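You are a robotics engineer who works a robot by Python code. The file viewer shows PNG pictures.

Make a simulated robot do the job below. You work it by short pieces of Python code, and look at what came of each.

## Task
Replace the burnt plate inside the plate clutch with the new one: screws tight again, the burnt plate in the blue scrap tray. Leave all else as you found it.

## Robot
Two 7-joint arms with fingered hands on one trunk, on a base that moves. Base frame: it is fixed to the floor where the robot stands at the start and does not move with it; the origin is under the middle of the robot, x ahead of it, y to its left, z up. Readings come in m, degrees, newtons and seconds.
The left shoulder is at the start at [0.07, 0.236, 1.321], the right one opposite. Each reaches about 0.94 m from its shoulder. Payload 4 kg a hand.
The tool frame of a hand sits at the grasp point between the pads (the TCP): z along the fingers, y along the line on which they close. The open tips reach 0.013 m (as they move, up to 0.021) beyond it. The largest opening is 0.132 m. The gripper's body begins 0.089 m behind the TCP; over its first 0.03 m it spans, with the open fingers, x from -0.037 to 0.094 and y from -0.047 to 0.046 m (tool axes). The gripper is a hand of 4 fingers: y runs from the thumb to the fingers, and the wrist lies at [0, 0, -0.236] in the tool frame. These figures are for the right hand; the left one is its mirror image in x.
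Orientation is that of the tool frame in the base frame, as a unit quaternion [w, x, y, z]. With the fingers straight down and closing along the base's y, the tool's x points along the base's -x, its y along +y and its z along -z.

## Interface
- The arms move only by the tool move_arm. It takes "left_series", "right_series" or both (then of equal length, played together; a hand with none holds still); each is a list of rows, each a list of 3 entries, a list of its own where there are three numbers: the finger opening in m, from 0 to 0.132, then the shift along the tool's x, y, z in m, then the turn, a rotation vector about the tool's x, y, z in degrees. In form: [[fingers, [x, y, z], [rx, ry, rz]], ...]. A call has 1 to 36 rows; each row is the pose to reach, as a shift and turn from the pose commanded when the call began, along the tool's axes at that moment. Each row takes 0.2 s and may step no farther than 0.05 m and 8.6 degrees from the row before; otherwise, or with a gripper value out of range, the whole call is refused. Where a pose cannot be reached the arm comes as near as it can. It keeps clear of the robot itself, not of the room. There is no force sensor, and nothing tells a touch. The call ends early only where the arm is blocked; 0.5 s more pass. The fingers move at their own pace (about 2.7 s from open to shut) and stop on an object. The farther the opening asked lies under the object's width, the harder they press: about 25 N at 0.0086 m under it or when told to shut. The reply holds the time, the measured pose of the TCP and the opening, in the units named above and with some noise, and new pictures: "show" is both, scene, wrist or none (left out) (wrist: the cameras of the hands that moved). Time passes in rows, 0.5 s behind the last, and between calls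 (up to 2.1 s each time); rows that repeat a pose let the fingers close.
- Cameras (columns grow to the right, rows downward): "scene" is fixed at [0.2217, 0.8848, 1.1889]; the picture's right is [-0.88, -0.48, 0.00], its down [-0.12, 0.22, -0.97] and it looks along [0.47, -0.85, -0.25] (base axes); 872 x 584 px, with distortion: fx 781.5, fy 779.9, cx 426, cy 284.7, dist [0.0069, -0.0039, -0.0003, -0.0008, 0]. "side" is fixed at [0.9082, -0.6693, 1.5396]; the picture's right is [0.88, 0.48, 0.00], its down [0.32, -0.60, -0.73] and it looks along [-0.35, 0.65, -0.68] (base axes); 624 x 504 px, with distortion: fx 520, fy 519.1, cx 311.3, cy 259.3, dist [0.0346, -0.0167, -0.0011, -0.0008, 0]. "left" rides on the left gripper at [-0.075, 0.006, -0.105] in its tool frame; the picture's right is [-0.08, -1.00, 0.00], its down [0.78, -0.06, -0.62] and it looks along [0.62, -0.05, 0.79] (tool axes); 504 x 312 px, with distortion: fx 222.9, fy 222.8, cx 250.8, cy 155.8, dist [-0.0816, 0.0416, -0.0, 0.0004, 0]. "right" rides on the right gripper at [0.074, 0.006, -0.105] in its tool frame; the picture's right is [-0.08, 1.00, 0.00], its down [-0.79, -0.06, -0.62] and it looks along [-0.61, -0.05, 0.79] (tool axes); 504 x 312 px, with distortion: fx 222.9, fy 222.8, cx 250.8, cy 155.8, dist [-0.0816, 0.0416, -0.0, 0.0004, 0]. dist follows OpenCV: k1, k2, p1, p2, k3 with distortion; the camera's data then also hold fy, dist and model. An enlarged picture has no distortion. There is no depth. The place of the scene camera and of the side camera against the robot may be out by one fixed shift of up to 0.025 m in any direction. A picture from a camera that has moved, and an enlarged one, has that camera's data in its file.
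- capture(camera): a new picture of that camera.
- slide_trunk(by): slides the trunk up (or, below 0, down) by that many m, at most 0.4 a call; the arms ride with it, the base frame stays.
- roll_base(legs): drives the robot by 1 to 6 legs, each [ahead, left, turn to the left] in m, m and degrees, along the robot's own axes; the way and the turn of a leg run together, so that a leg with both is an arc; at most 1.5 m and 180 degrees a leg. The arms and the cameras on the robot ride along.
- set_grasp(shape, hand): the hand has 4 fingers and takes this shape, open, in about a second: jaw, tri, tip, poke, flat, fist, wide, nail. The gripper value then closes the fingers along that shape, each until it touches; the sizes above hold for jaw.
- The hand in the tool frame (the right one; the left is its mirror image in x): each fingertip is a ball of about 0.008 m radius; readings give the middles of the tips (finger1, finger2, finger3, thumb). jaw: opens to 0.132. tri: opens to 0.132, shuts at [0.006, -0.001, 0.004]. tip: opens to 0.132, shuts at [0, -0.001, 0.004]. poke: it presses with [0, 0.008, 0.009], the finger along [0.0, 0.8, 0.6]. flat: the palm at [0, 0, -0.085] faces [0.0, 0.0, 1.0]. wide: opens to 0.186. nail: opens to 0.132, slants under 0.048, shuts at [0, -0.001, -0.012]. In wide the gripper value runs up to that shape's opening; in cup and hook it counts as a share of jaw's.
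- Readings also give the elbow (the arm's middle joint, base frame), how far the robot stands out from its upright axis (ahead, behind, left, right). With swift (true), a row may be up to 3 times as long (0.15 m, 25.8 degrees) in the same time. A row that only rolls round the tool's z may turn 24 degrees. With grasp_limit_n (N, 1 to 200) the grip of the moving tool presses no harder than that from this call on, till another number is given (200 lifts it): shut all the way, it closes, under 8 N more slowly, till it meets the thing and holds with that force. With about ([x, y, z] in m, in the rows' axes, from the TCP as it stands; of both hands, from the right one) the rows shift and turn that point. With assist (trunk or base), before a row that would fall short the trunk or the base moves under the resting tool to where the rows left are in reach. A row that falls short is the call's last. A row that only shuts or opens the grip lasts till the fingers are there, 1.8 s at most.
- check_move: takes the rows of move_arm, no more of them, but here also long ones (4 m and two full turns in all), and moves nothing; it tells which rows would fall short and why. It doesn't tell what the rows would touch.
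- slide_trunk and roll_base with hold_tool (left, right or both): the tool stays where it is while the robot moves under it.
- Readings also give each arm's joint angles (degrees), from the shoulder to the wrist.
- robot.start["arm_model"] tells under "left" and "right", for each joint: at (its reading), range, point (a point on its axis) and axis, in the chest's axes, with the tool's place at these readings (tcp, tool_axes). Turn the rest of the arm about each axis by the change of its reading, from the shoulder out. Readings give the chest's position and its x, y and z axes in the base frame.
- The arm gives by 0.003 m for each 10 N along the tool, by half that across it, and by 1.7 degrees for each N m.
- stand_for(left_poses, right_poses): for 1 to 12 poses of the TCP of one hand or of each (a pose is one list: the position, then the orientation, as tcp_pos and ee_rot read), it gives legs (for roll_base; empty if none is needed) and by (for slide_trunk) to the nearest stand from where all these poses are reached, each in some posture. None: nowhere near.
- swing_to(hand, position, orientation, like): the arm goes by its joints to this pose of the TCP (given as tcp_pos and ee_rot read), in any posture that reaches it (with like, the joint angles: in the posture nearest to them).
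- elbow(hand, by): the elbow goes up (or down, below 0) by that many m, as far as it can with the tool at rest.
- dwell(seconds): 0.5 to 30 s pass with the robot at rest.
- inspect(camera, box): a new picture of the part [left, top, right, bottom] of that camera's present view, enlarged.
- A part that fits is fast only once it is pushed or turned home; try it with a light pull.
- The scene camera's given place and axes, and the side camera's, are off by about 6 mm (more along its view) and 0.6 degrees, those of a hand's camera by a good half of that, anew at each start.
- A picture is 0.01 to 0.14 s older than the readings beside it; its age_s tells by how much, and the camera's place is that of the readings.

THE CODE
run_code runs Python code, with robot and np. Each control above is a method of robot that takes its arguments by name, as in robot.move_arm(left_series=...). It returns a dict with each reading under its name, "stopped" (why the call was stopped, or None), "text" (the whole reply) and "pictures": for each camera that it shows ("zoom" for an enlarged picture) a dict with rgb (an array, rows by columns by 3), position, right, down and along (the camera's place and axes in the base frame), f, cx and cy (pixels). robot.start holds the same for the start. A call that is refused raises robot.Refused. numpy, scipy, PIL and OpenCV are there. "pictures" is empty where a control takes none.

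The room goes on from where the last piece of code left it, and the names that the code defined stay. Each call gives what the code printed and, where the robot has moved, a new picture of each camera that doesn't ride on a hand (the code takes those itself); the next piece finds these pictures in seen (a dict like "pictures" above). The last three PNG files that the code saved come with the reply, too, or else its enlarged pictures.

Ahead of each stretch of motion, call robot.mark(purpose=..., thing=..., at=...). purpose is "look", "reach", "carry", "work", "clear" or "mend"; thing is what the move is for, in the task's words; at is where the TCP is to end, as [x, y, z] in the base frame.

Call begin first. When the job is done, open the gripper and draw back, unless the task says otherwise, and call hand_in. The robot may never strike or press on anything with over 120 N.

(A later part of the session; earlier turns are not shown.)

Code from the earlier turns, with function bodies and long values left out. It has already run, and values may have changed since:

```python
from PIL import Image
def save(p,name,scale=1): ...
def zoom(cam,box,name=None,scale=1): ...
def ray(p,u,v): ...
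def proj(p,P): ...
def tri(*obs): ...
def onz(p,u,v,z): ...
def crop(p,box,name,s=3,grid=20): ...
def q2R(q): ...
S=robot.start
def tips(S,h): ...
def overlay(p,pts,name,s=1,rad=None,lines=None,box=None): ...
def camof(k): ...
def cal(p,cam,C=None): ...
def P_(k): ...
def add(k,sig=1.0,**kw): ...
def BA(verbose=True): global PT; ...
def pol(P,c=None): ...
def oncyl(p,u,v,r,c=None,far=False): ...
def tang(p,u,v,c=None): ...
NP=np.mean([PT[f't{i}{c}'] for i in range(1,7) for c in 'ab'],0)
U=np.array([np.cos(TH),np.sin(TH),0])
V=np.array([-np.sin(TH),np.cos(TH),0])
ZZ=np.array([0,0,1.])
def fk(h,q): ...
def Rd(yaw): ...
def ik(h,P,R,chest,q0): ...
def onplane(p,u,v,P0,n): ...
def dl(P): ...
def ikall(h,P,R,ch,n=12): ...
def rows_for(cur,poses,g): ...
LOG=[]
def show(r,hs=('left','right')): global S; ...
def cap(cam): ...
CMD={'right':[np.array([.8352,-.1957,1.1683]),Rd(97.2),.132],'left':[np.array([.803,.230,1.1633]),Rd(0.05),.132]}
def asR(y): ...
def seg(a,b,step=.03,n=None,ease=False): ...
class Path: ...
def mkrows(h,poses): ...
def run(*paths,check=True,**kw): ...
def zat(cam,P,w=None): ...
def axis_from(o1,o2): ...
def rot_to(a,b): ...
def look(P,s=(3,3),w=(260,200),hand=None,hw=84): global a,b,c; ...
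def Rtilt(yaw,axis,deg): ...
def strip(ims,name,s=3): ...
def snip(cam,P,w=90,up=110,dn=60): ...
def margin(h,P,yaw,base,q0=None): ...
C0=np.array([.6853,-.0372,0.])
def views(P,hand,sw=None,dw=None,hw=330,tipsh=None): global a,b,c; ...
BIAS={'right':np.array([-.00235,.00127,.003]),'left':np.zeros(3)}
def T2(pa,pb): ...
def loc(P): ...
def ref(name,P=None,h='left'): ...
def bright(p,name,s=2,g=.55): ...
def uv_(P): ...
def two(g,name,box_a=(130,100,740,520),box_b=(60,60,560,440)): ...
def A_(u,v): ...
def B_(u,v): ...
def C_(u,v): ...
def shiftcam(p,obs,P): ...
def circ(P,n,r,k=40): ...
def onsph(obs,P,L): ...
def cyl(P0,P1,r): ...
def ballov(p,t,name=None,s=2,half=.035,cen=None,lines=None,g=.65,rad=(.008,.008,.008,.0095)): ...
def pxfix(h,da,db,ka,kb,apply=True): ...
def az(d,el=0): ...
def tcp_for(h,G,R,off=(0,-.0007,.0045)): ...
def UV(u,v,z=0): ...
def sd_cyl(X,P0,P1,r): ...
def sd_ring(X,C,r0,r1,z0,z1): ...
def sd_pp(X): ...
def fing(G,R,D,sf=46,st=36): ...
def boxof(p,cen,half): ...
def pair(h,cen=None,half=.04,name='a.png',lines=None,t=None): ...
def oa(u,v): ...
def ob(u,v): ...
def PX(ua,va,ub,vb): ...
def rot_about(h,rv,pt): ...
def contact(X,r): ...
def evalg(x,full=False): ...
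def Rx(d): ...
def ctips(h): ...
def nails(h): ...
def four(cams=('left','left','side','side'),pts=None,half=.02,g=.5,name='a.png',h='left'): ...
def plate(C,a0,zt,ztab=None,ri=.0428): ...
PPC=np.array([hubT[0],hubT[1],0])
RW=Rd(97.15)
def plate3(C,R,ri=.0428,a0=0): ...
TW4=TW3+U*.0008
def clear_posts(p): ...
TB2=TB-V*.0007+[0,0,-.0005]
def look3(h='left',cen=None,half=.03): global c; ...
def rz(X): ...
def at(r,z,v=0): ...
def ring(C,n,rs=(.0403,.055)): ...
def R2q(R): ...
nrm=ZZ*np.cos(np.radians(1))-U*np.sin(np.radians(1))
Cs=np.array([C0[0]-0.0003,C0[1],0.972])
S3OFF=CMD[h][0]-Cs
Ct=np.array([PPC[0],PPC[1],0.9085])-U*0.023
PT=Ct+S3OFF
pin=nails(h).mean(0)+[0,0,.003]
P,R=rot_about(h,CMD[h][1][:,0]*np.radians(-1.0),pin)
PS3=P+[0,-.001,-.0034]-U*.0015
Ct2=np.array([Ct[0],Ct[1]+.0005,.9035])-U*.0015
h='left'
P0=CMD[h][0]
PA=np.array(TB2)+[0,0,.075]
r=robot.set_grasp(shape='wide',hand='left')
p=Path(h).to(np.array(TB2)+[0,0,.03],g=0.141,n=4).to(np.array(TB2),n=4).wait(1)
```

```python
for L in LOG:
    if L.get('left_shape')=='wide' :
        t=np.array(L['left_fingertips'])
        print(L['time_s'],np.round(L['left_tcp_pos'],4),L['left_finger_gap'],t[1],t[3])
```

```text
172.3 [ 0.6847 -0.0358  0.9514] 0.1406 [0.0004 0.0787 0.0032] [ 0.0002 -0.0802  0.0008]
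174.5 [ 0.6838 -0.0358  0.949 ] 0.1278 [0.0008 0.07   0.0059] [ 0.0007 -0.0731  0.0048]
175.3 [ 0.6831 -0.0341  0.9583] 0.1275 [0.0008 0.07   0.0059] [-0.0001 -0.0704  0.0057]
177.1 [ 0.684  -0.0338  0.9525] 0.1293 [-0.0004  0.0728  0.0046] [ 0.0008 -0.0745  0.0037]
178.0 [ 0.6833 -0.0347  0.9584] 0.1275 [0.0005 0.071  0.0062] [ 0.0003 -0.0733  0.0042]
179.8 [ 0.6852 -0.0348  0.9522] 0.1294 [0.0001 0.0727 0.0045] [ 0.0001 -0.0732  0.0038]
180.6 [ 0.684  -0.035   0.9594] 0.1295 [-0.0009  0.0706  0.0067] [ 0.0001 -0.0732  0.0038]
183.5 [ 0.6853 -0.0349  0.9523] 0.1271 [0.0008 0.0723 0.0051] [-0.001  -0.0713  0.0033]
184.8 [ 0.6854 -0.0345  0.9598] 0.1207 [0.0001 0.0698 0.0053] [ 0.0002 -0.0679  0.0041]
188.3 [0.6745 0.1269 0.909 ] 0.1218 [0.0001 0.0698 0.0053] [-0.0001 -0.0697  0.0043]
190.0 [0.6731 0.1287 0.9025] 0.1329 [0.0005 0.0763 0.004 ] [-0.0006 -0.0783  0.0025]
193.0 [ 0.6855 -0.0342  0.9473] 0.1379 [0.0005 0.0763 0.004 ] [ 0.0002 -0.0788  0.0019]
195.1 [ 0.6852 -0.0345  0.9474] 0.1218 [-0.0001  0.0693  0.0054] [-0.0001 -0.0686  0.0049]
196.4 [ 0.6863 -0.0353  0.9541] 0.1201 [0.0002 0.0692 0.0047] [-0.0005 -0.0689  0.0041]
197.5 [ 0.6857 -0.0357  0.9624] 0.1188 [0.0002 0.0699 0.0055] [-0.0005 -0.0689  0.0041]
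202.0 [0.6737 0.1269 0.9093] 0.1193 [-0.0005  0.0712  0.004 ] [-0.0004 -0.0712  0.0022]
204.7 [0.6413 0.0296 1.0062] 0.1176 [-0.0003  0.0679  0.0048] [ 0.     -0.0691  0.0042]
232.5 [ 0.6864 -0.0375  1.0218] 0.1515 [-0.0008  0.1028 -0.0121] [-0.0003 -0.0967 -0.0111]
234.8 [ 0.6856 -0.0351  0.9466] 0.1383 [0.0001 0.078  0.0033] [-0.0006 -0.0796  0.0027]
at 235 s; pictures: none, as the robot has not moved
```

```python
h='left'
p=Path(h).by([0,0,-.0002],g=0.122,n=1).wait(6)
run(p,grasp_limit_n=6)
robot.mark(purpose='carry',thing='burnt plate',at=[0.713,0.438,0.895])
p=Path(h).by([0,0,.007],n=4)
run(p)
print(rz(ctips(h)))
pair('left',cen=np.array([C0[0],C0[1],0.948]),half=0.085,lines=plate(C0,7.15,0.952))
```

```text
t 236.8 stopped None
left [ 0.6859 -0.0357  0.9491] yaw 97.1 z [ 0. -0. -1.] gap 0.1263 [103, 32, -118, 118, -66, 0, 1]
 rows 7 reading-cmd mm [-2.6 -0.8  3.8]
t 237.9 stopped None
left [ 0.6861 -0.0357  0.9542] yaw 97.1 z [-0.0028 -0.0002 -1.    ] gap 0.1262 [104, 32, -117, 119, -67, 1, 1]
 rows 4 reading-cmd mm [-2.4 -0.8  1.9]
[[ 66.2961  23.2622 948.    ]
 [ 71.2961  -0.3378 948.7   ]
 [ 67.2961 -22.2378 947.1   ]
 [-72.8039  -0.2378 950.    ]]
at 238 s; pictures: scene, side, a.png
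```

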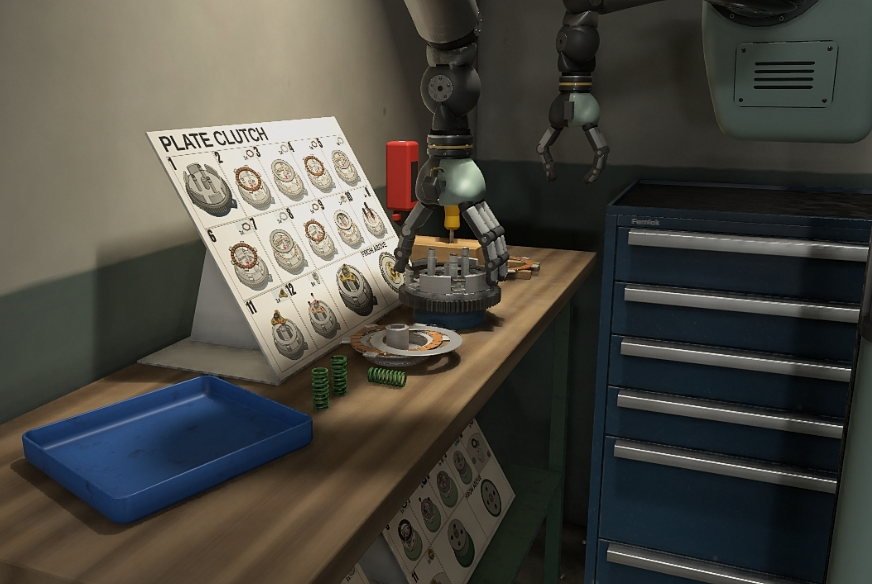

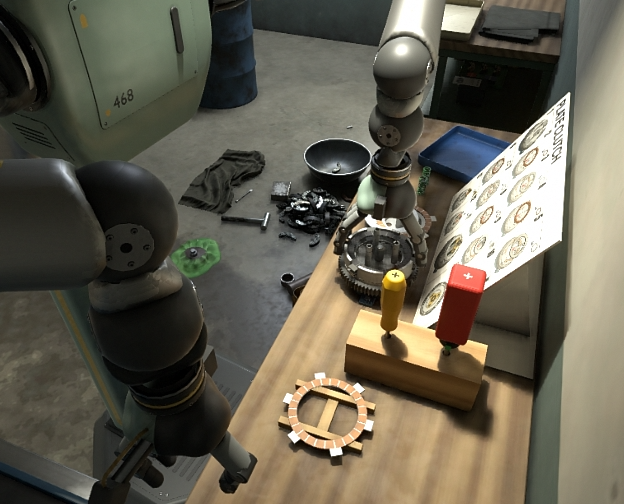

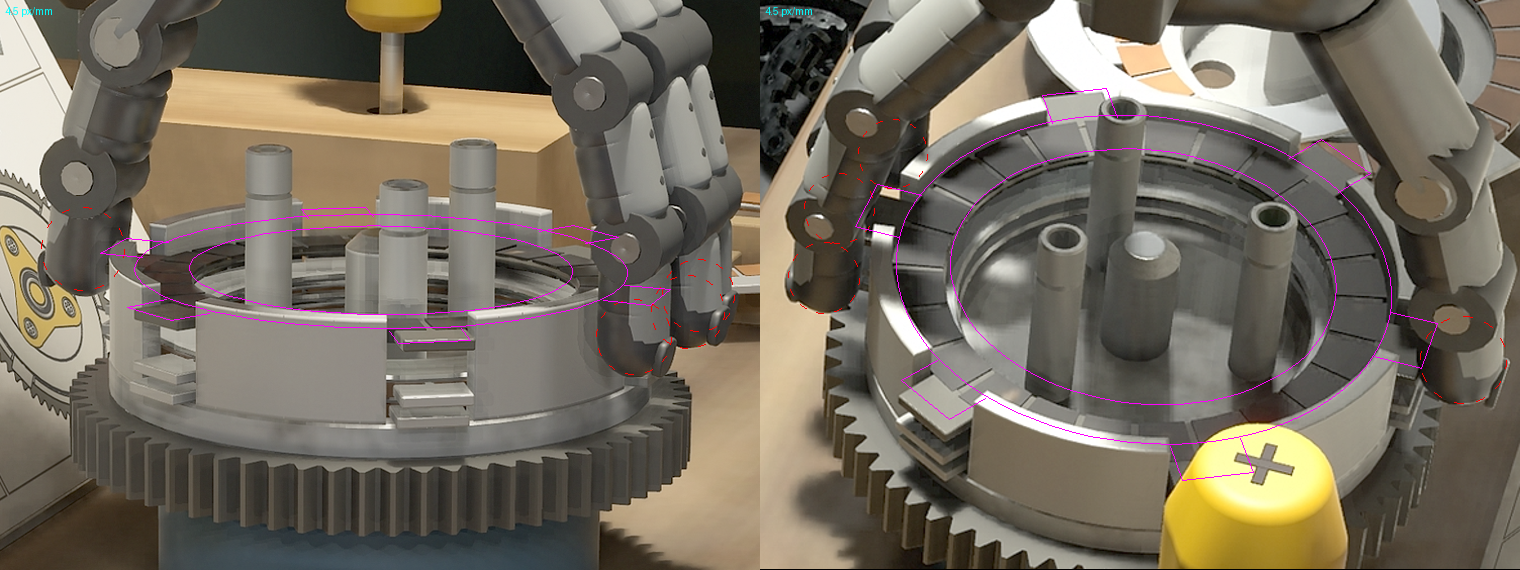

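```python
ims=[]
t=ctips('left')
for cam,cen in (('scene',t[3]-U*.012),('scene',t[1]+U*.012),('side',t[3]-U*.012),('side',t[1]+U*.012)):
    q=zat(cam,cen);ims.append(ballov(q,t,half=.03,cen=cen,g=.5,lines=plate(C0,7.15,0.950)))
o=Image.new('RGB',(1520,1150))
for k,im in enumerate(ims): o.paste(im,(760*(k%2),575*(k//2)))
o.save('a.png')
pair('left',cen=np.array([C0[0],C0[1],0.948]),half=0.075,lines=plate(C0,7.15,0.950),name='b.png')
```

```text
at 238 s; pictures: a.png, b.png
```

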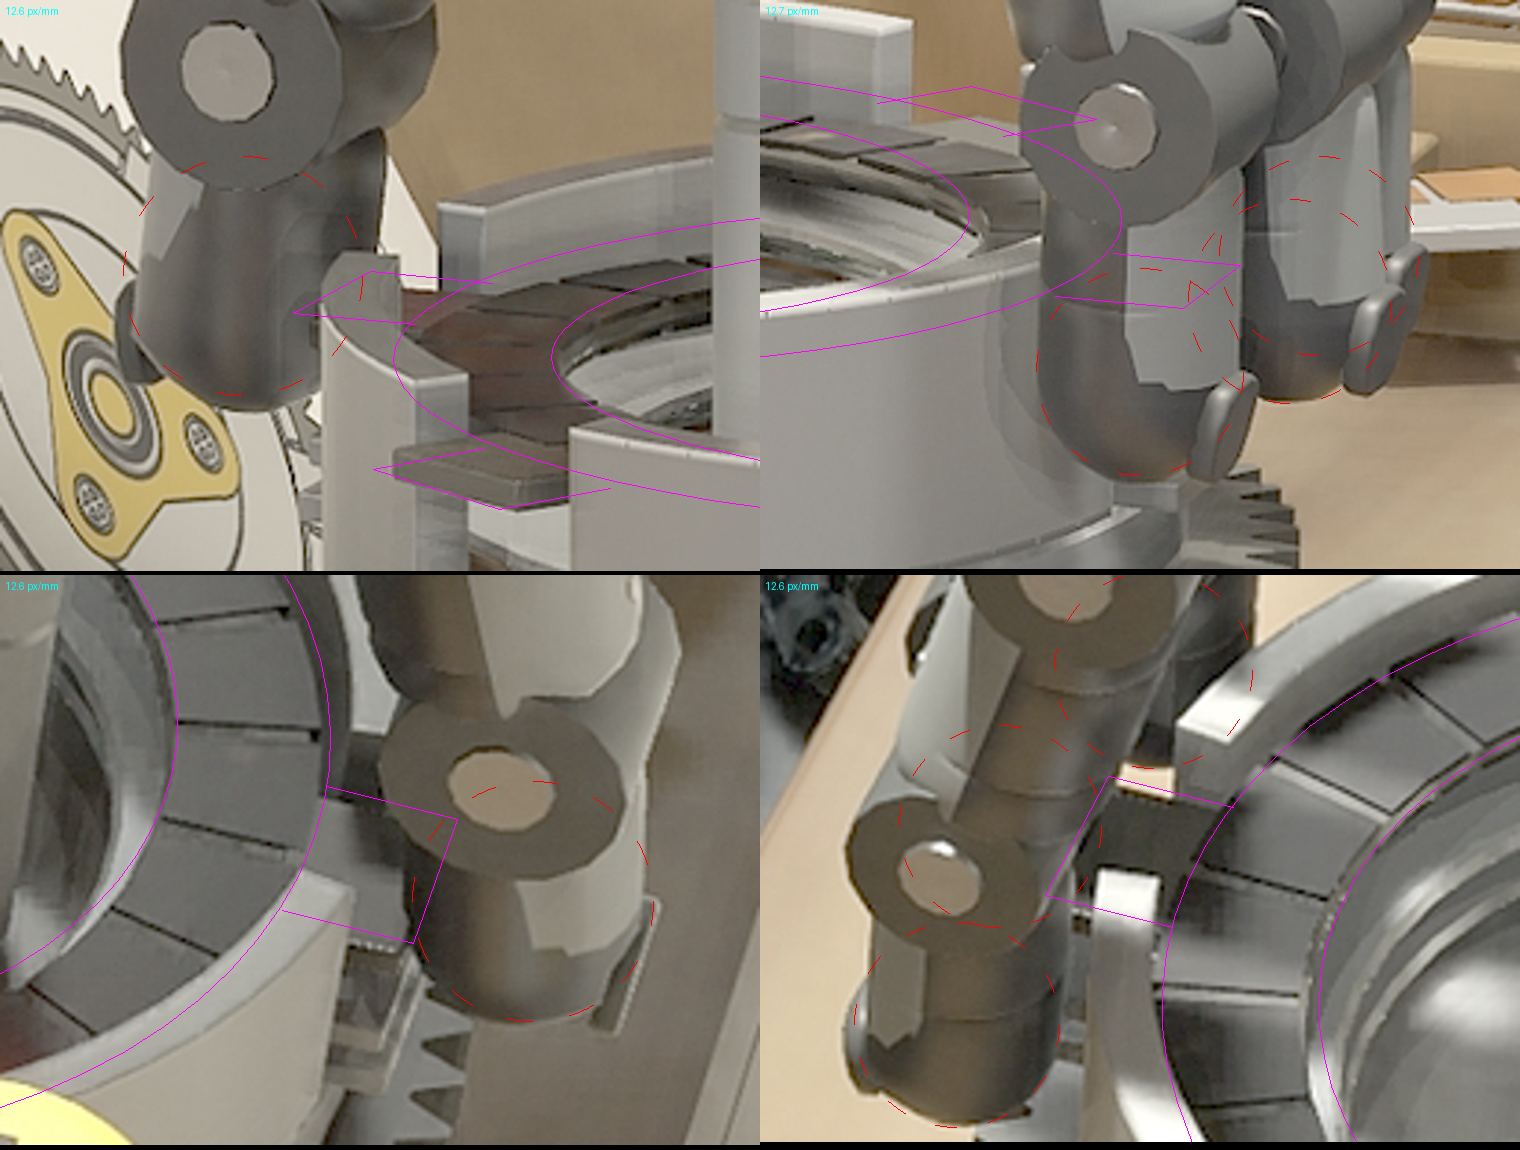

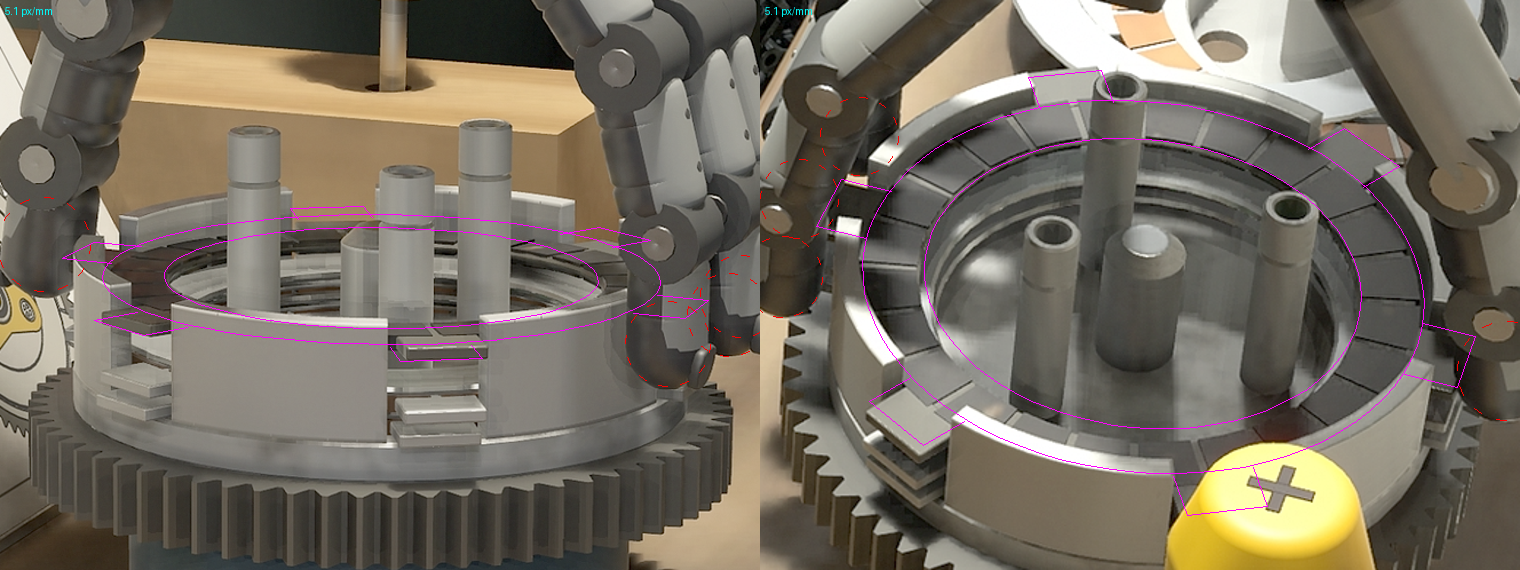

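```python
import linecache
h='left'
p=Path(h).by([0,0,.011],n=4)
run(p)
print(rz(ctips(h)))
pair('left',cen=np.array([C0[0],C0[1],0.957]),half=0.08,lines=plate(C0,7.15,0.961))
```

```text
t 239.0 stopped None
left [ 0.6849 -0.0354  0.966 ] yaw 97.1 z [-0.0028 -0.0002 -1.    ] gap 0.1255 [105, 33, -116, 120, -68, 2, 2]
 rows 4 reading-cmd mm [-3.6 -0.5  2.7]
[[ 64.7961  23.2622 958.4   ]
 [ 71.2961  -0.3378 959.7   ]
 [ 67.2961 -22.2378 958.1   ]
 [-72.8039  -0.2378 961.    ]]
at 239 s; pictures: scene, side, a.png
```

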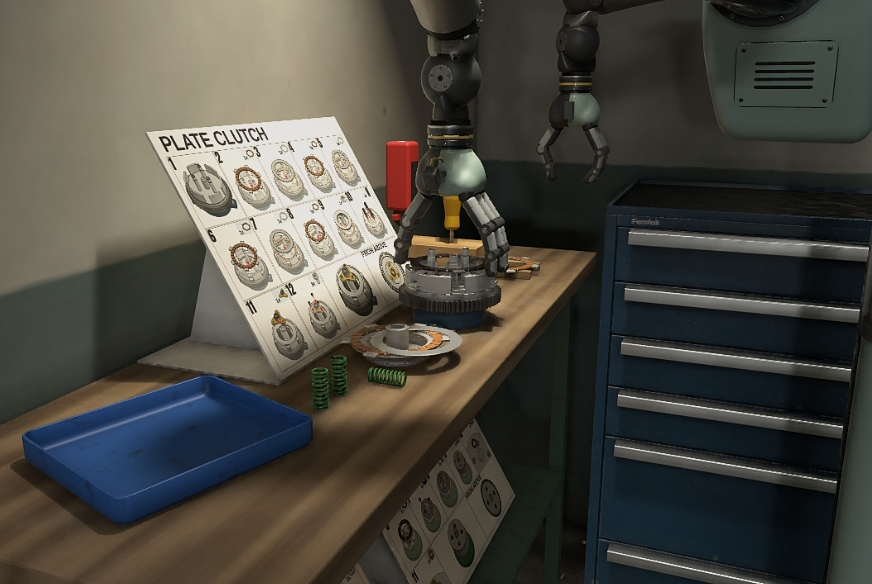

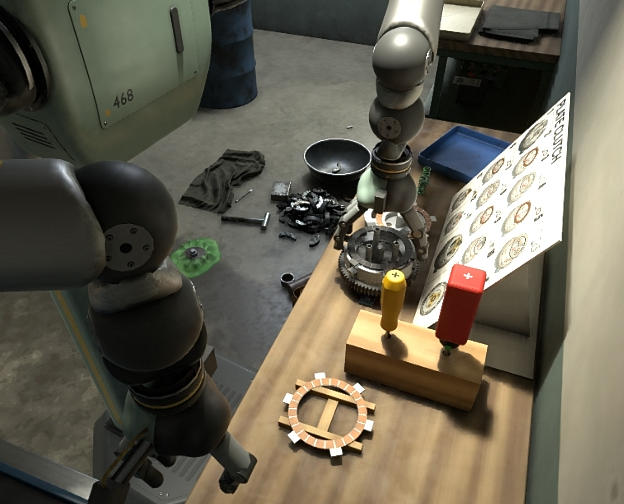

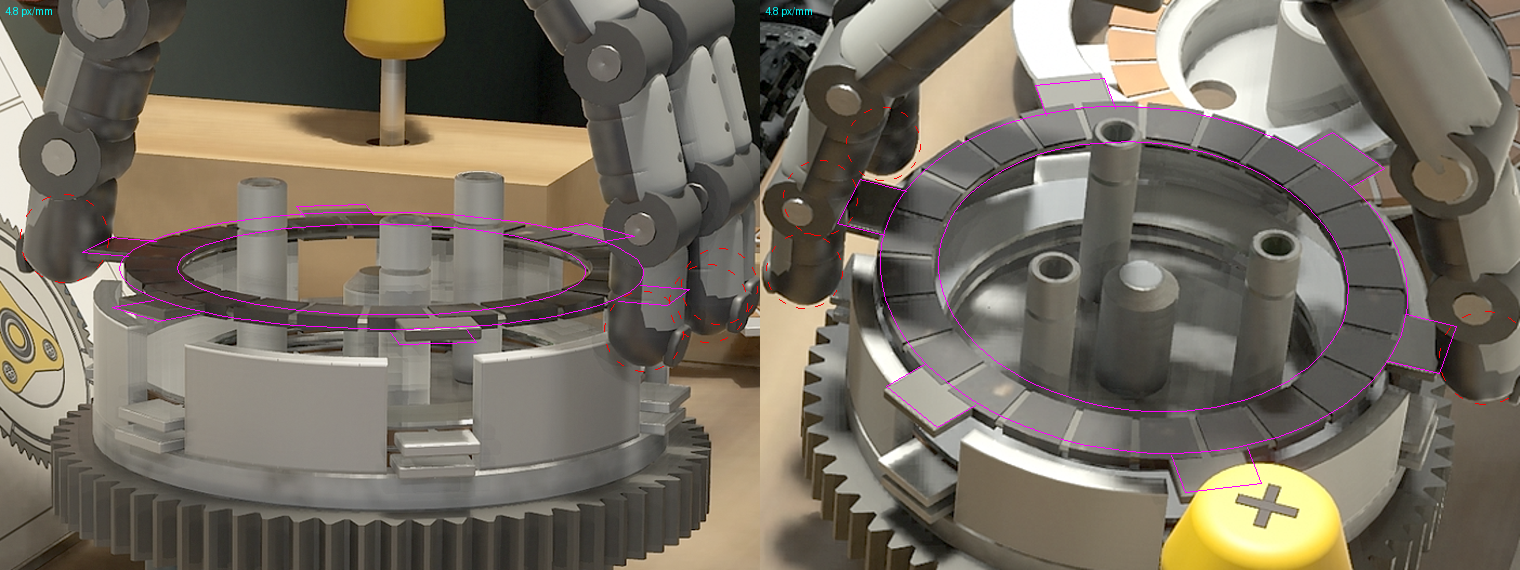

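```python
h='left'
P0=CMD[h][0].copy()
TC=np.array([0.713,0.438,0])+az(45)*.007
PT=TC+[0,0,.9005]-[-.0024,-.001,0]
RT=Rd(135)
robot.mark(purpose='carry',thing='burnt plate into the blue scrap tray',at=PT.tolist())
p=Path(h).by([0,0,.014],n=2).curve([P0+[0,0,.065],UV(.67,.08,1.02),UV(.72,.33,1.02),PT+[0,0,.085]],PT+[0,0,.012],RT,step=.045,rot=(.35,.85),v0=.35,v1=.25).to(PT,n=2)
for e in p.p: print(e[0].round(3),round(e[0]@U,3),round(e[0]@V,3))
print(robot.check_move(left_series=mkrows(h,p.p))['text'])
```

```text
[ 0.688 -0.035  0.97 ] 0.679 -0.12
[ 0.688 -0.035  0.977] 0.679 -0.12
[ 0.687 -0.029  0.99 ] 0.679 -0.114
[ 0.685 -0.01   1.   ] 0.679 -0.095
[0.682 0.017 1.007] 0.679 -0.068
[0.68  0.049 1.011] 0.681 -0.036
[0.678 0.086 1.014] 0.683 0.001
[0.676 0.125 1.015] 0.687 0.04
[0.676 0.167 1.015] 0.692 0.082
[0.677 0.21  1.014] 0.698 0.124
[0.679 0.253 1.012] 0.705 0.167
[0.682 0.295 1.008] 0.714 0.208
[0.687 0.336 1.002] 0.724 0.247
[0.694 0.373 0.993] 0.735 0.283
[0.702 0.404 0.981] 0.747 0.314
[0.71  0.428 0.964] 0.758 0.336
[0.717 0.44  0.943] 0.766 0.348
[0.72  0.444 0.924] 0.769 0.351
[0.72  0.444 0.912] 0.77 0.351
[0.72  0.444 0.906] 0.77 0.351
[0.72  0.444 0.9  ] 0.77 0.351
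every row is in reach
left fingertips at the last pose, as now bent (base frame): [[0.656, 0.414, 0.896], [0.668, 0.393, 0.897], [0.687, 0.38, 0.895], [0.77, 0.495, 0.898]]
at 239 s; pictures: scene, side
```

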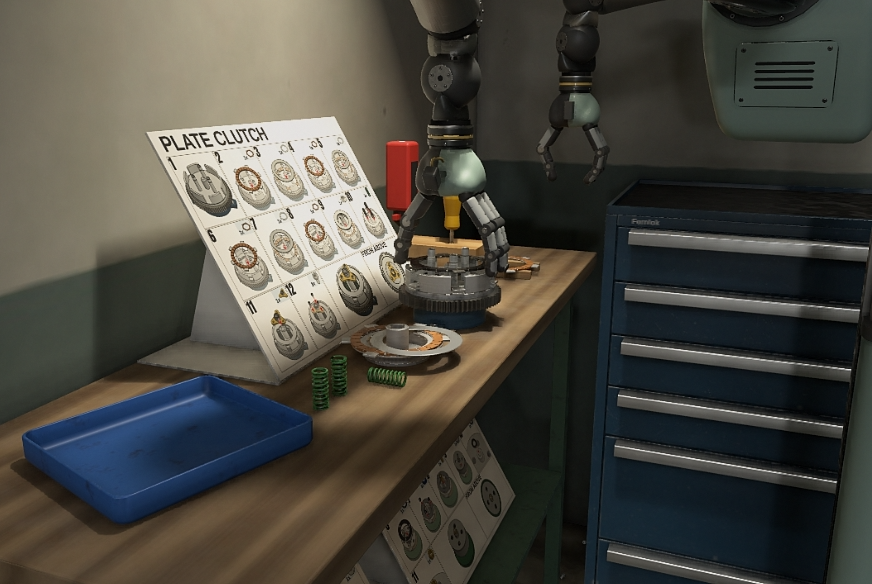

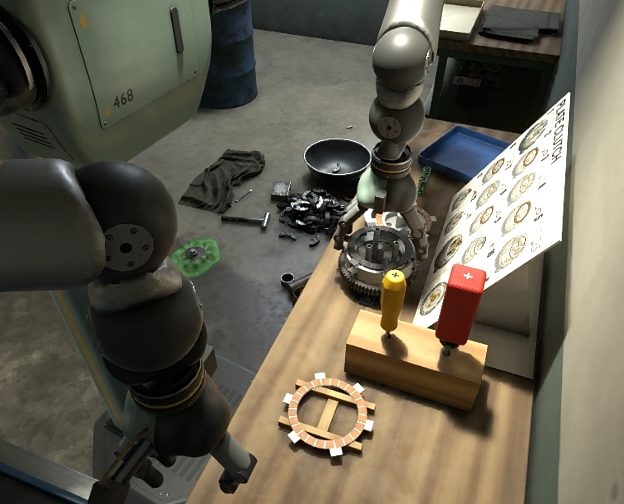

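```python
run(p)
pair('left',cen=TC+[0,0,.895],half=0.11,lines=plate(TC,45,0.898))
```

```text
t 244.4 stopped None
left [0.7194 0.4429 0.9019] yaw 135.0 z [-0.0022  0.0052 -1.    ] gap 0.1253 [99, 71, -125, 70, -66, 11, -44]
 rows 21 reading-cmd mm [-0.9 -1.   1.4]
at 244 s; pictures: scene, side, a.png
```

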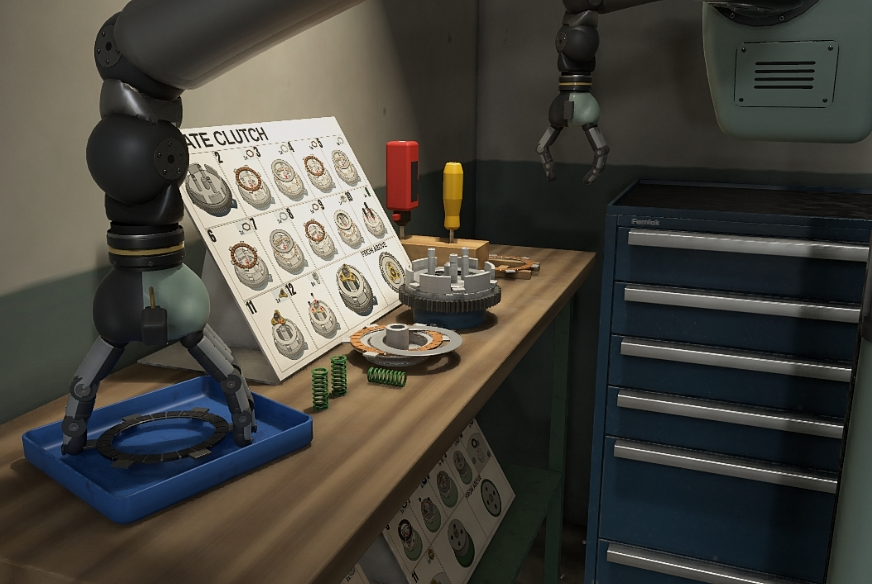

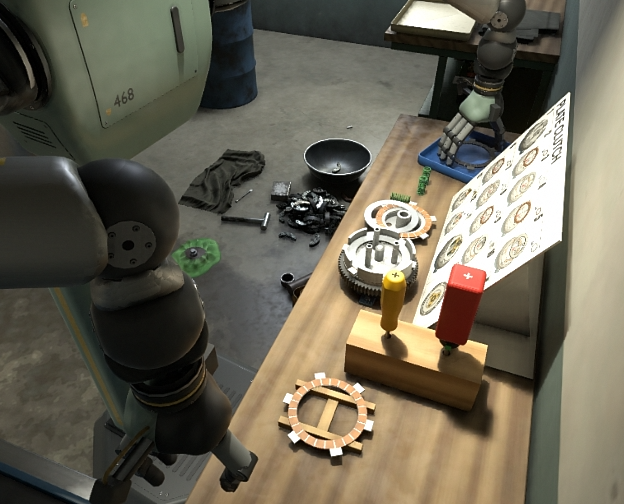

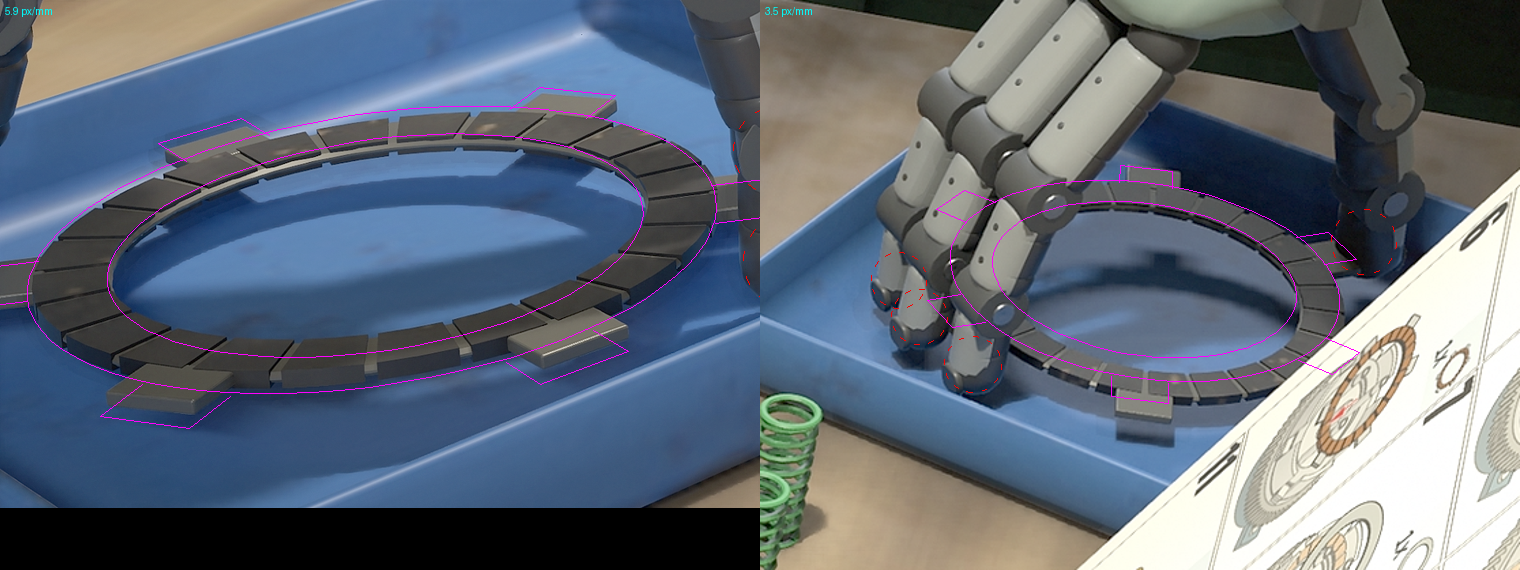

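```python
NP3=np.array([NP[0],NP[1],.8977])
def rect(c,u0,u1,v0,v1,z): return np.array([np.array([c[0],c[1],0])+U*u+V*v+[0,0,z] for u,v in((u0,v0),(u1,v0),(u1,v1),(u0,v1),(u0,v0))])
L=plate(NP3,8,.8977)+[rect(NP3,-.06,.06,.027,.037,.8943),rect(NP3,-.06,.06,-.037,-.027,.8943)]
q=zat('side',NP3,130);overlay(q,[],'b.png',2.2,lines=L)
q=zat('scene',NP3,145);overlay(q,[],'c.png',1.5,lines=L)
```

```text
at 244 s; pictures: b.png, c.png
```

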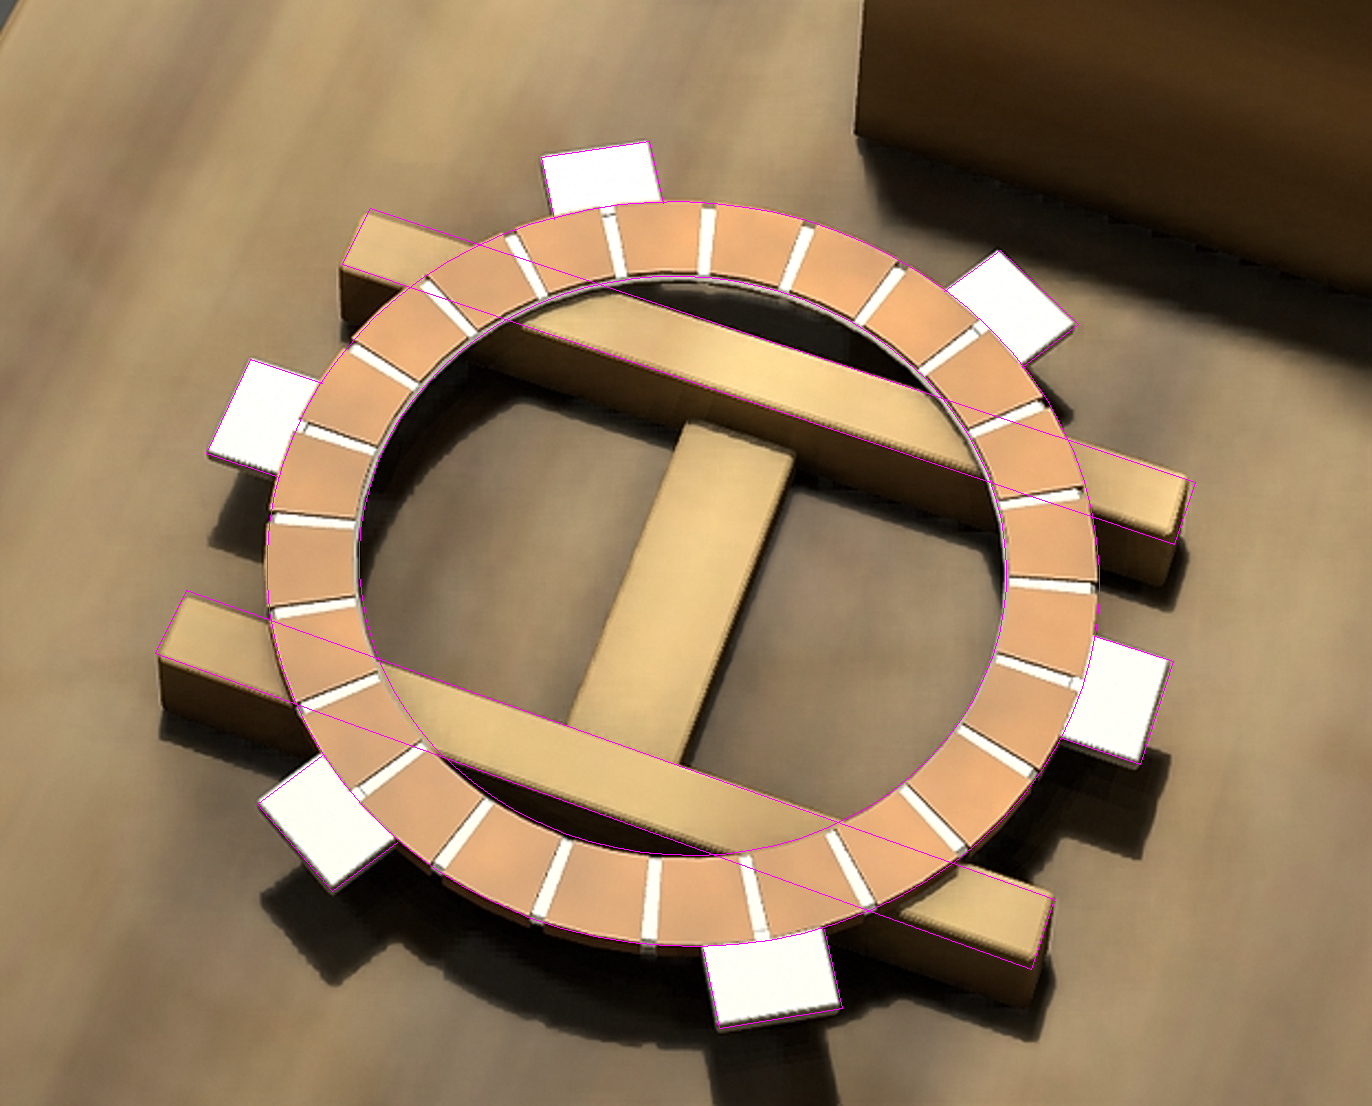

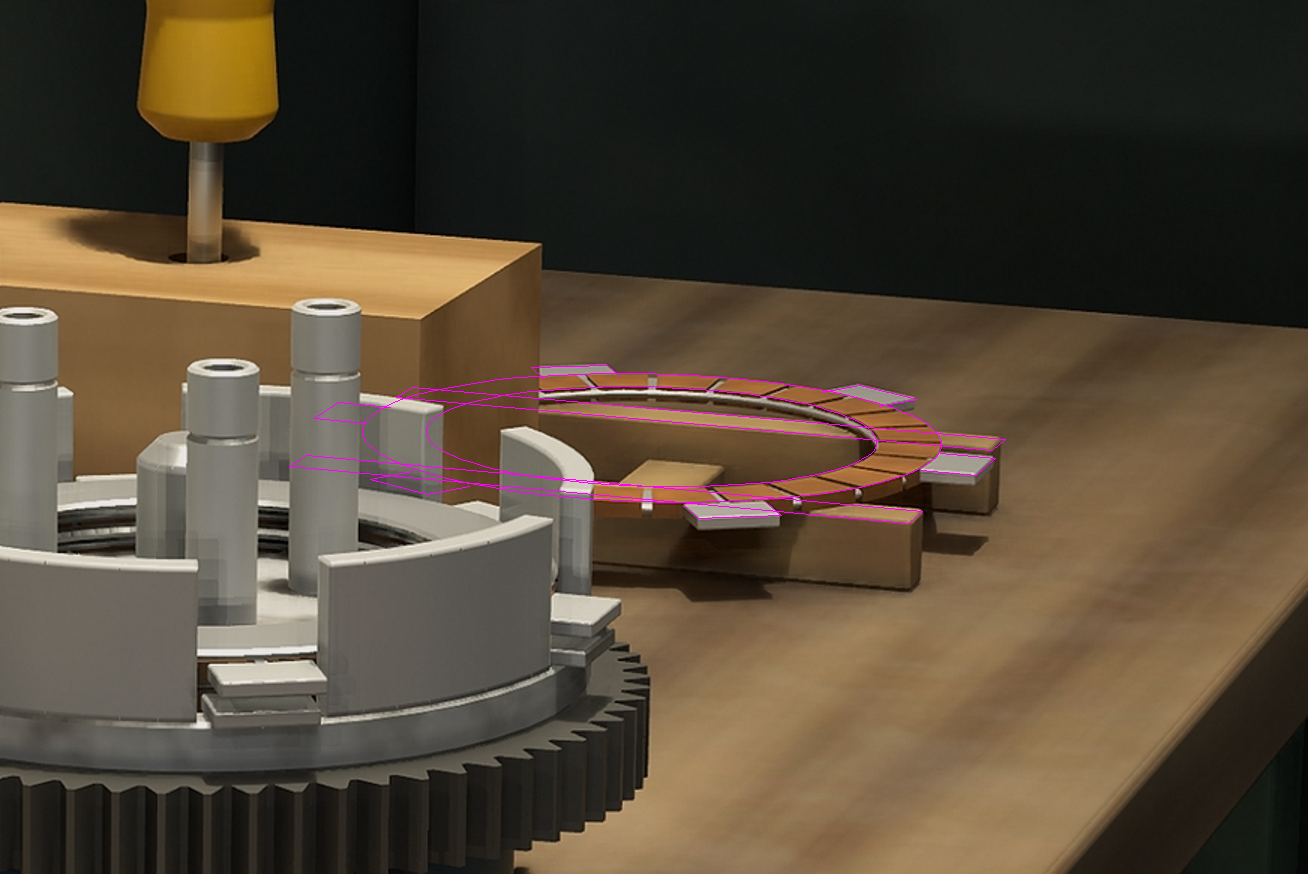

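```python
h='left'
P0=CMD[h][0].copy()
pl=Path(h).by([0,0,-.0015],n=1).grip(0.137,3).by([0,0,.025],n=2).curve([P0+[0,0,.085]],UV(.665,.23,1.0),RW,g=.11,step=.03,rot=(.2,1),v0=.6)
h='right'
RN=Rd(98)
PN=np.array([NP[0],NP[1],.895+.005])-BIAS[h]+U*.0005
pr=Path(h).grip(.141,1).curve([PN+[-.01,-.06,.13],PN+[0,0,.09]],PN+[0,0,.02],RN,g=.141,step=.028).to(PN,n=3)
print(len(pl.p),len(pr.p),PN)
robot.mark(purpose='clear',thing='burnt plate in the tray; right hand reaches for the new plate',at=UV(.665,.23,1.0).tolist())
run(pl,pr,grasp_limit_n=6)
t=ctips('right');print(t,S['right_fingertips'])
ims=[]
for cam,cen in (('side',t[3]-U*.012),('side',t[1]+U*.012),('scene',t[1]+U*.012),('right',t[3]-U*.012)):
    q=zat(cam,cen);ims.append(ballov(q,t,half=.032,cen=cen,g=.6,lines=plate(NP3,8,.8977)))
o=Image.new('RGB',(1520,1150))
for k,im in enumerate(ims): o.paste(im,(760*(k%2),575*(k//2)))
o.save('a.png')
```

```text
14 16 [ 0.7372 -0.3276  0.897 ]
left hand would fall short: row 13, 14, 15, 16 (row 13: joint 3, 5 at its end (1 is at the shoulder); short by 0.01 m and 3.0 degrees; another posture of the arm reaches the last pose; with assist the robot looks for a place from which the rows are in reach)
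left fingertips at the last pose, as now bent (base frame): [[0.561, 0.326, 0.995], [0.559, 0.302, 0.997], [0.567, 0.28, 0.995], [0.701, 0.32, 0.998]]
right fingertips at the last pose, as now bent (base frame): [[0.703, -0.353, 0.893], [0.7, -0.33, 0.893], [0.696, -0.307, 0.893], [0.769, -0.32, 0.894]]
Traceback (most recent call last):
  File "code156", line 10, in <module>
    run(pl,pr,grasp_limit_n=6)
    ~~~^^^^^^^^^^^^^^^^^^^^^^^
  File "code21", line 47, in run
    if 'short' in t: print(t);raise RuntimeError('check')
                              ^^^^^^^^^^^^^^^^^^^^^^^^^^^
RuntimeError: check
at 244 s; pictures: scene, side
```

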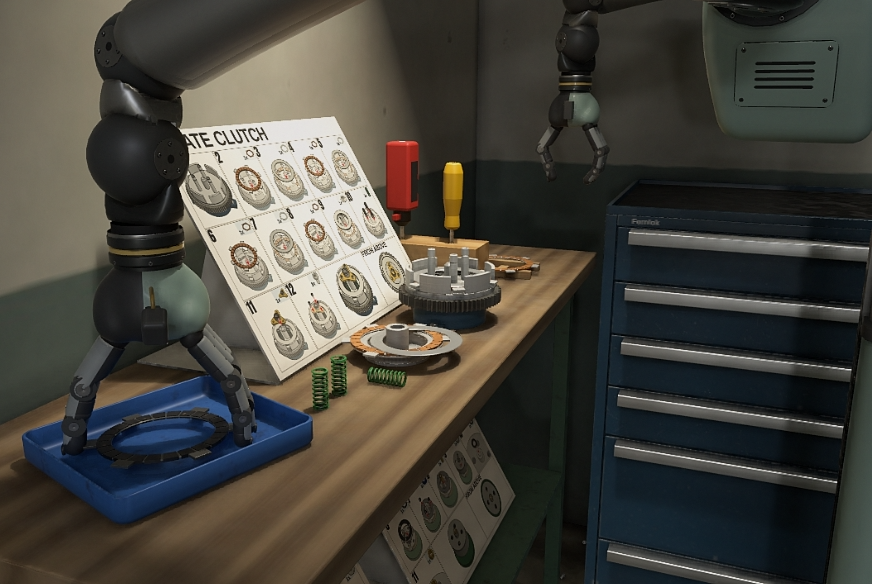

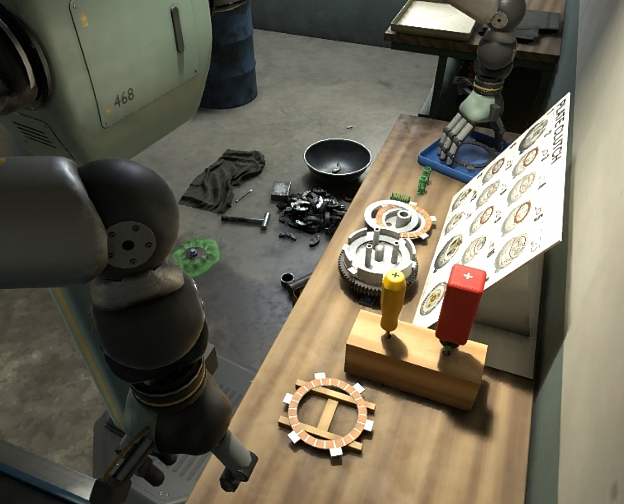

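```python
h='left'
for W,yaw in ((UV(.68,.23,.985),125),(UV(.68,.23,.985),135),(UV(.70,.23,.985),125)):
    pl=Path(h).by([0,0,-.0015],n=1).grip(0.137,3).by([0,0,.025],n=2).curve([P0+[0,0,.075]],W,Rd(yaw),g=.11,step=.03,rot=(.2,1),v0=.6)
    t=robot.check_move(left_series=mkrows(h,pl.p))['text'];print(t)
    if 'short' not in t: break
robot.mark(purpose='clear',thing='burnt plate in the tray; right hand reaches for the new plate',at=W.tolist())
run(pl,pr,grasp_limit_n=6)
t=ctips('right');print(t,S['right_fingertips'])
ims=[]
for cam,cen in (('side',t[3]-U*.012),('side',t[1]+U*.012),('scene',t[1]+U*.012),('right',t[3]-U*.012)):
    q=zat(cam,cen);ims.append(ballov(q,t,half=.032,cen=cen,g=.6,lines=plate(NP3,8,.8977)))
o=Image.new('RGB',(1520,1150))
for k,im in enumerate(ims): o.paste(im,(760*(k%2),575*(k//2)))
o.save('a.png')
```

```text
every row is in reach
left fingertips at the last pose, as now bent (base frame): [[0.577, 0.294, 0.98], [0.586, 0.272, 0.982], [0.603, 0.256, 0.98], [0.703, 0.354, 0.983]]
t 248.6 stopped None
left [0.6448 0.3128 0.9873] yaw 124.8 z [-0.0072 -0.0008 -1.    ] gap 0.1107 [119, 85, -124, 111, -85, 1, -30]
right [ 0.7352 -0.3258  0.8974] yaw 97.7 z [ 0.0039  0.0045 -1.    ] gap 0.1375 [99, 28, -122, 105, -60, 0, -23]
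 rows 16 reading-cmd mm [-1.3 -0.   2.3]
 rows 16 reading-cmd mm [-2.   1.8  0.4]
[[ 0.6612 -0.3601  0.8974]
 [ 0.6567 -0.3366  0.8969]
 [ 0.6542 -0.3149  0.8967]
 [ 0.8133 -0.3158  0.8991]] [[0.0232, 0.0776, 0.0026], [-0.0007, 0.0788, 0.0031], [-0.0225, 0.0783, 0.0033], [0.0005, -0.0792, 0.0009]]
at 249 s; pictures: scene, side, a.png
```

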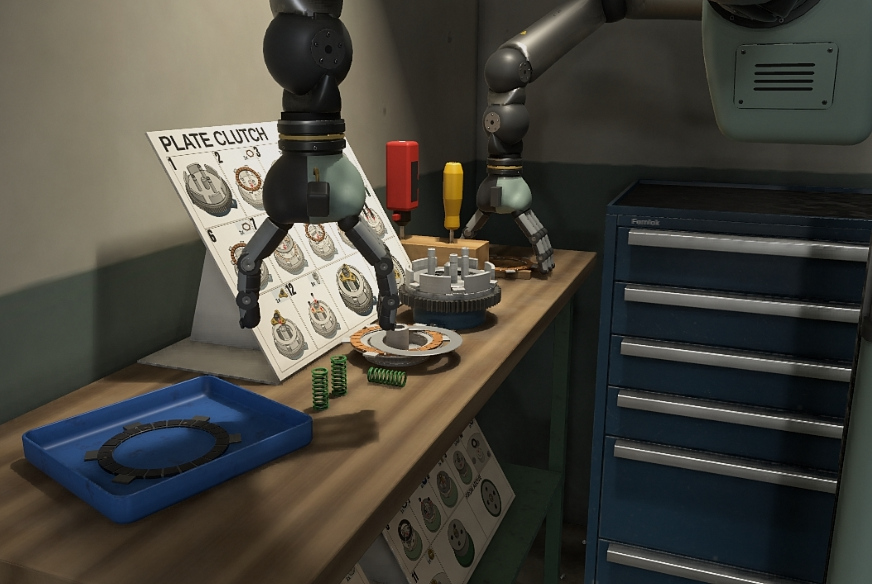

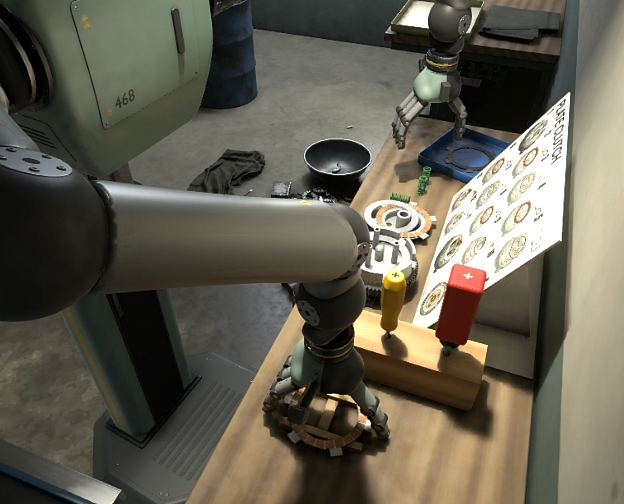

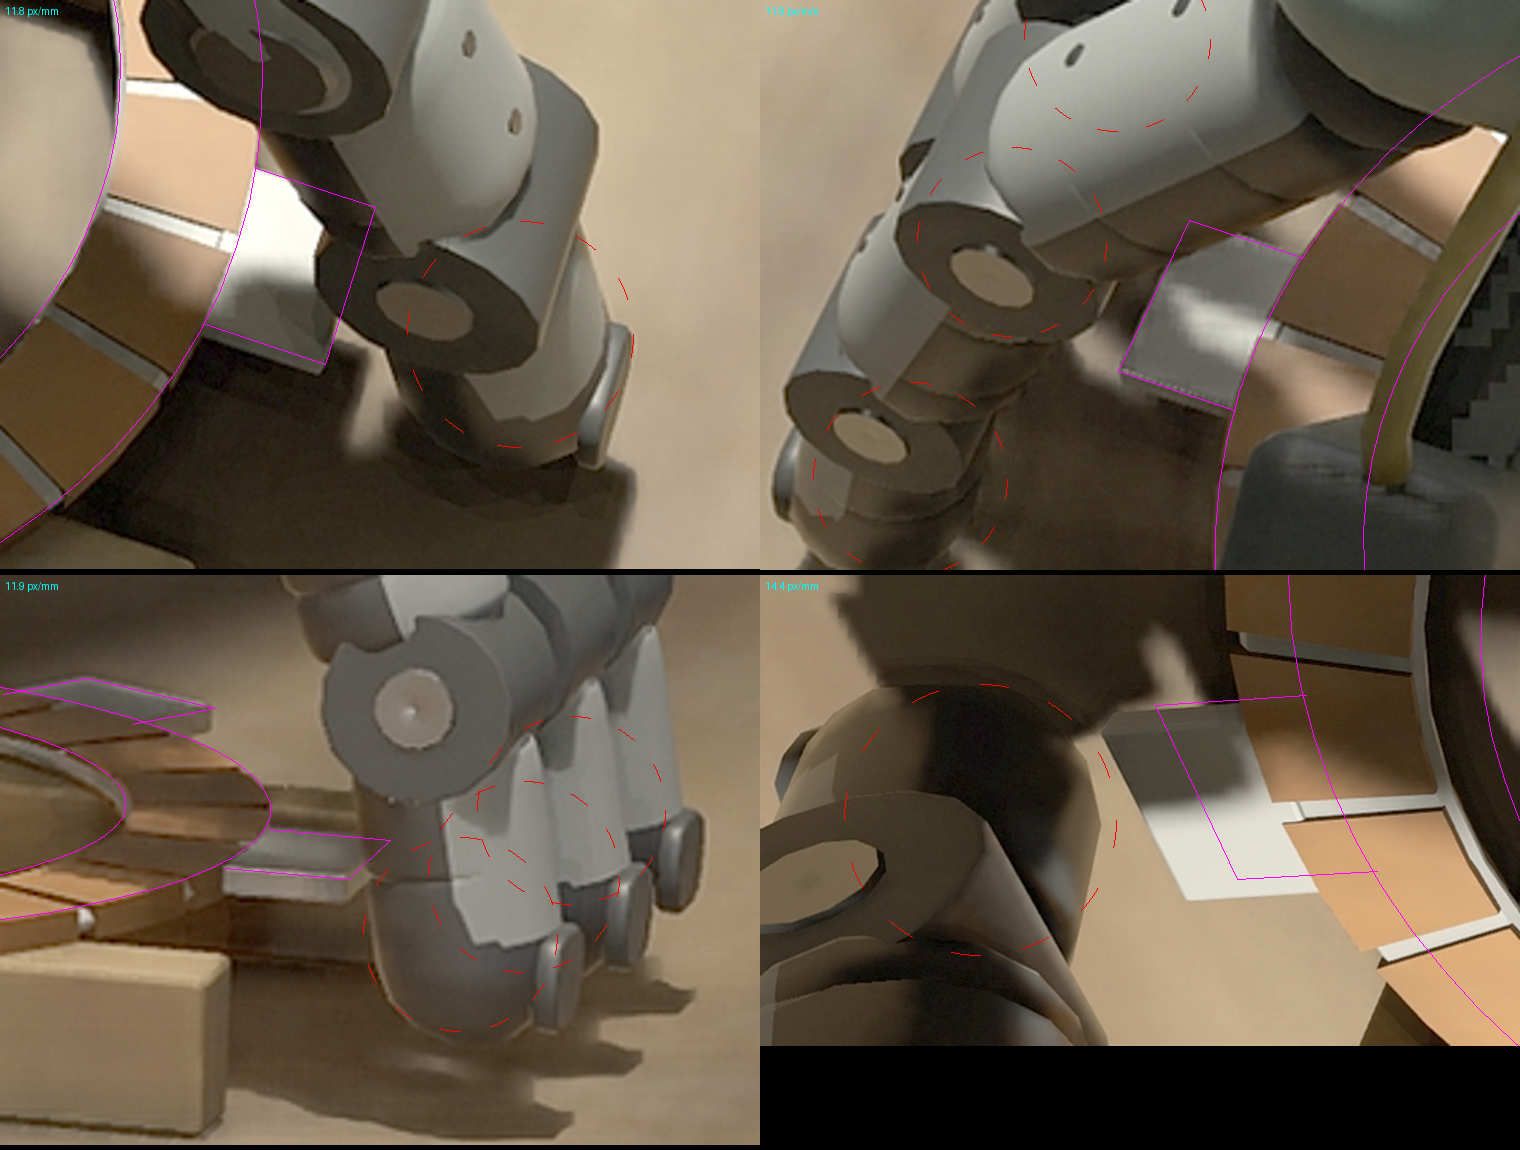

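```python
h='right'
BIAS[h]=BIAS[h]+np.array([-.0011,-.0005,-.0008])
robot.mark(purpose='reach',thing='new plate',at=(CMD[h][0]+U*.0013).tolist())
p=Path(h).by(U*.0013+[0,.0003,.0005],g=.133,n=1).grip(0.121,6)
run(p,grasp_limit_n=6)
robot.mark(purpose='carry',thing='new plate into the clutch',at=(C0+[0,0,.946]).tolist())
p=Path(h).by([0,0,.004],n=2).by([0,0,.012],n=2)
run(p)
t=ctips('right');print(t,S['right_fingertips'])
NPC=NP3+[0,0,.016]
pair('right',cen=NPC,half=0.085,lines=plate(NPC,8,NPC[2]))
```

```text
t 250.5 stopped None
right [ 0.7328 -0.3251  0.8979] yaw 97.7 z [ 0.0039  0.0045 -1.    ] gap 0.1244 [99, 28, -122, 105, -60, 0, -23]
 rows 7 reading-cmd mm [-5.7  2.   0.4]
t 251.8 stopped None
right [ 0.7354 -0.3249  0.9133] yaw 97.7 z [ 0.0039  0.0045 -1.    ] gap 0.1216 [100, 29, -121, 106, -62, 2, -22]
 rows 4 reading-cmd mm [-3.1  2.2 -0.2]
[[ 0.6767 -0.3585  0.9091]
 [ 0.6662 -0.3361  0.9106]
 [ 0.669  -0.3127  0.91  ]
 [ 0.8081 -0.3156  0.9111]] [[0.0237, 0.0622, 0.0066], [0.0001, 0.0695, 0.0051], [-0.0227, 0.0635, 0.0057], [-0.0005, -0.0739, 0.0046]]
at 252 s; pictures: scene, side, a.png
```

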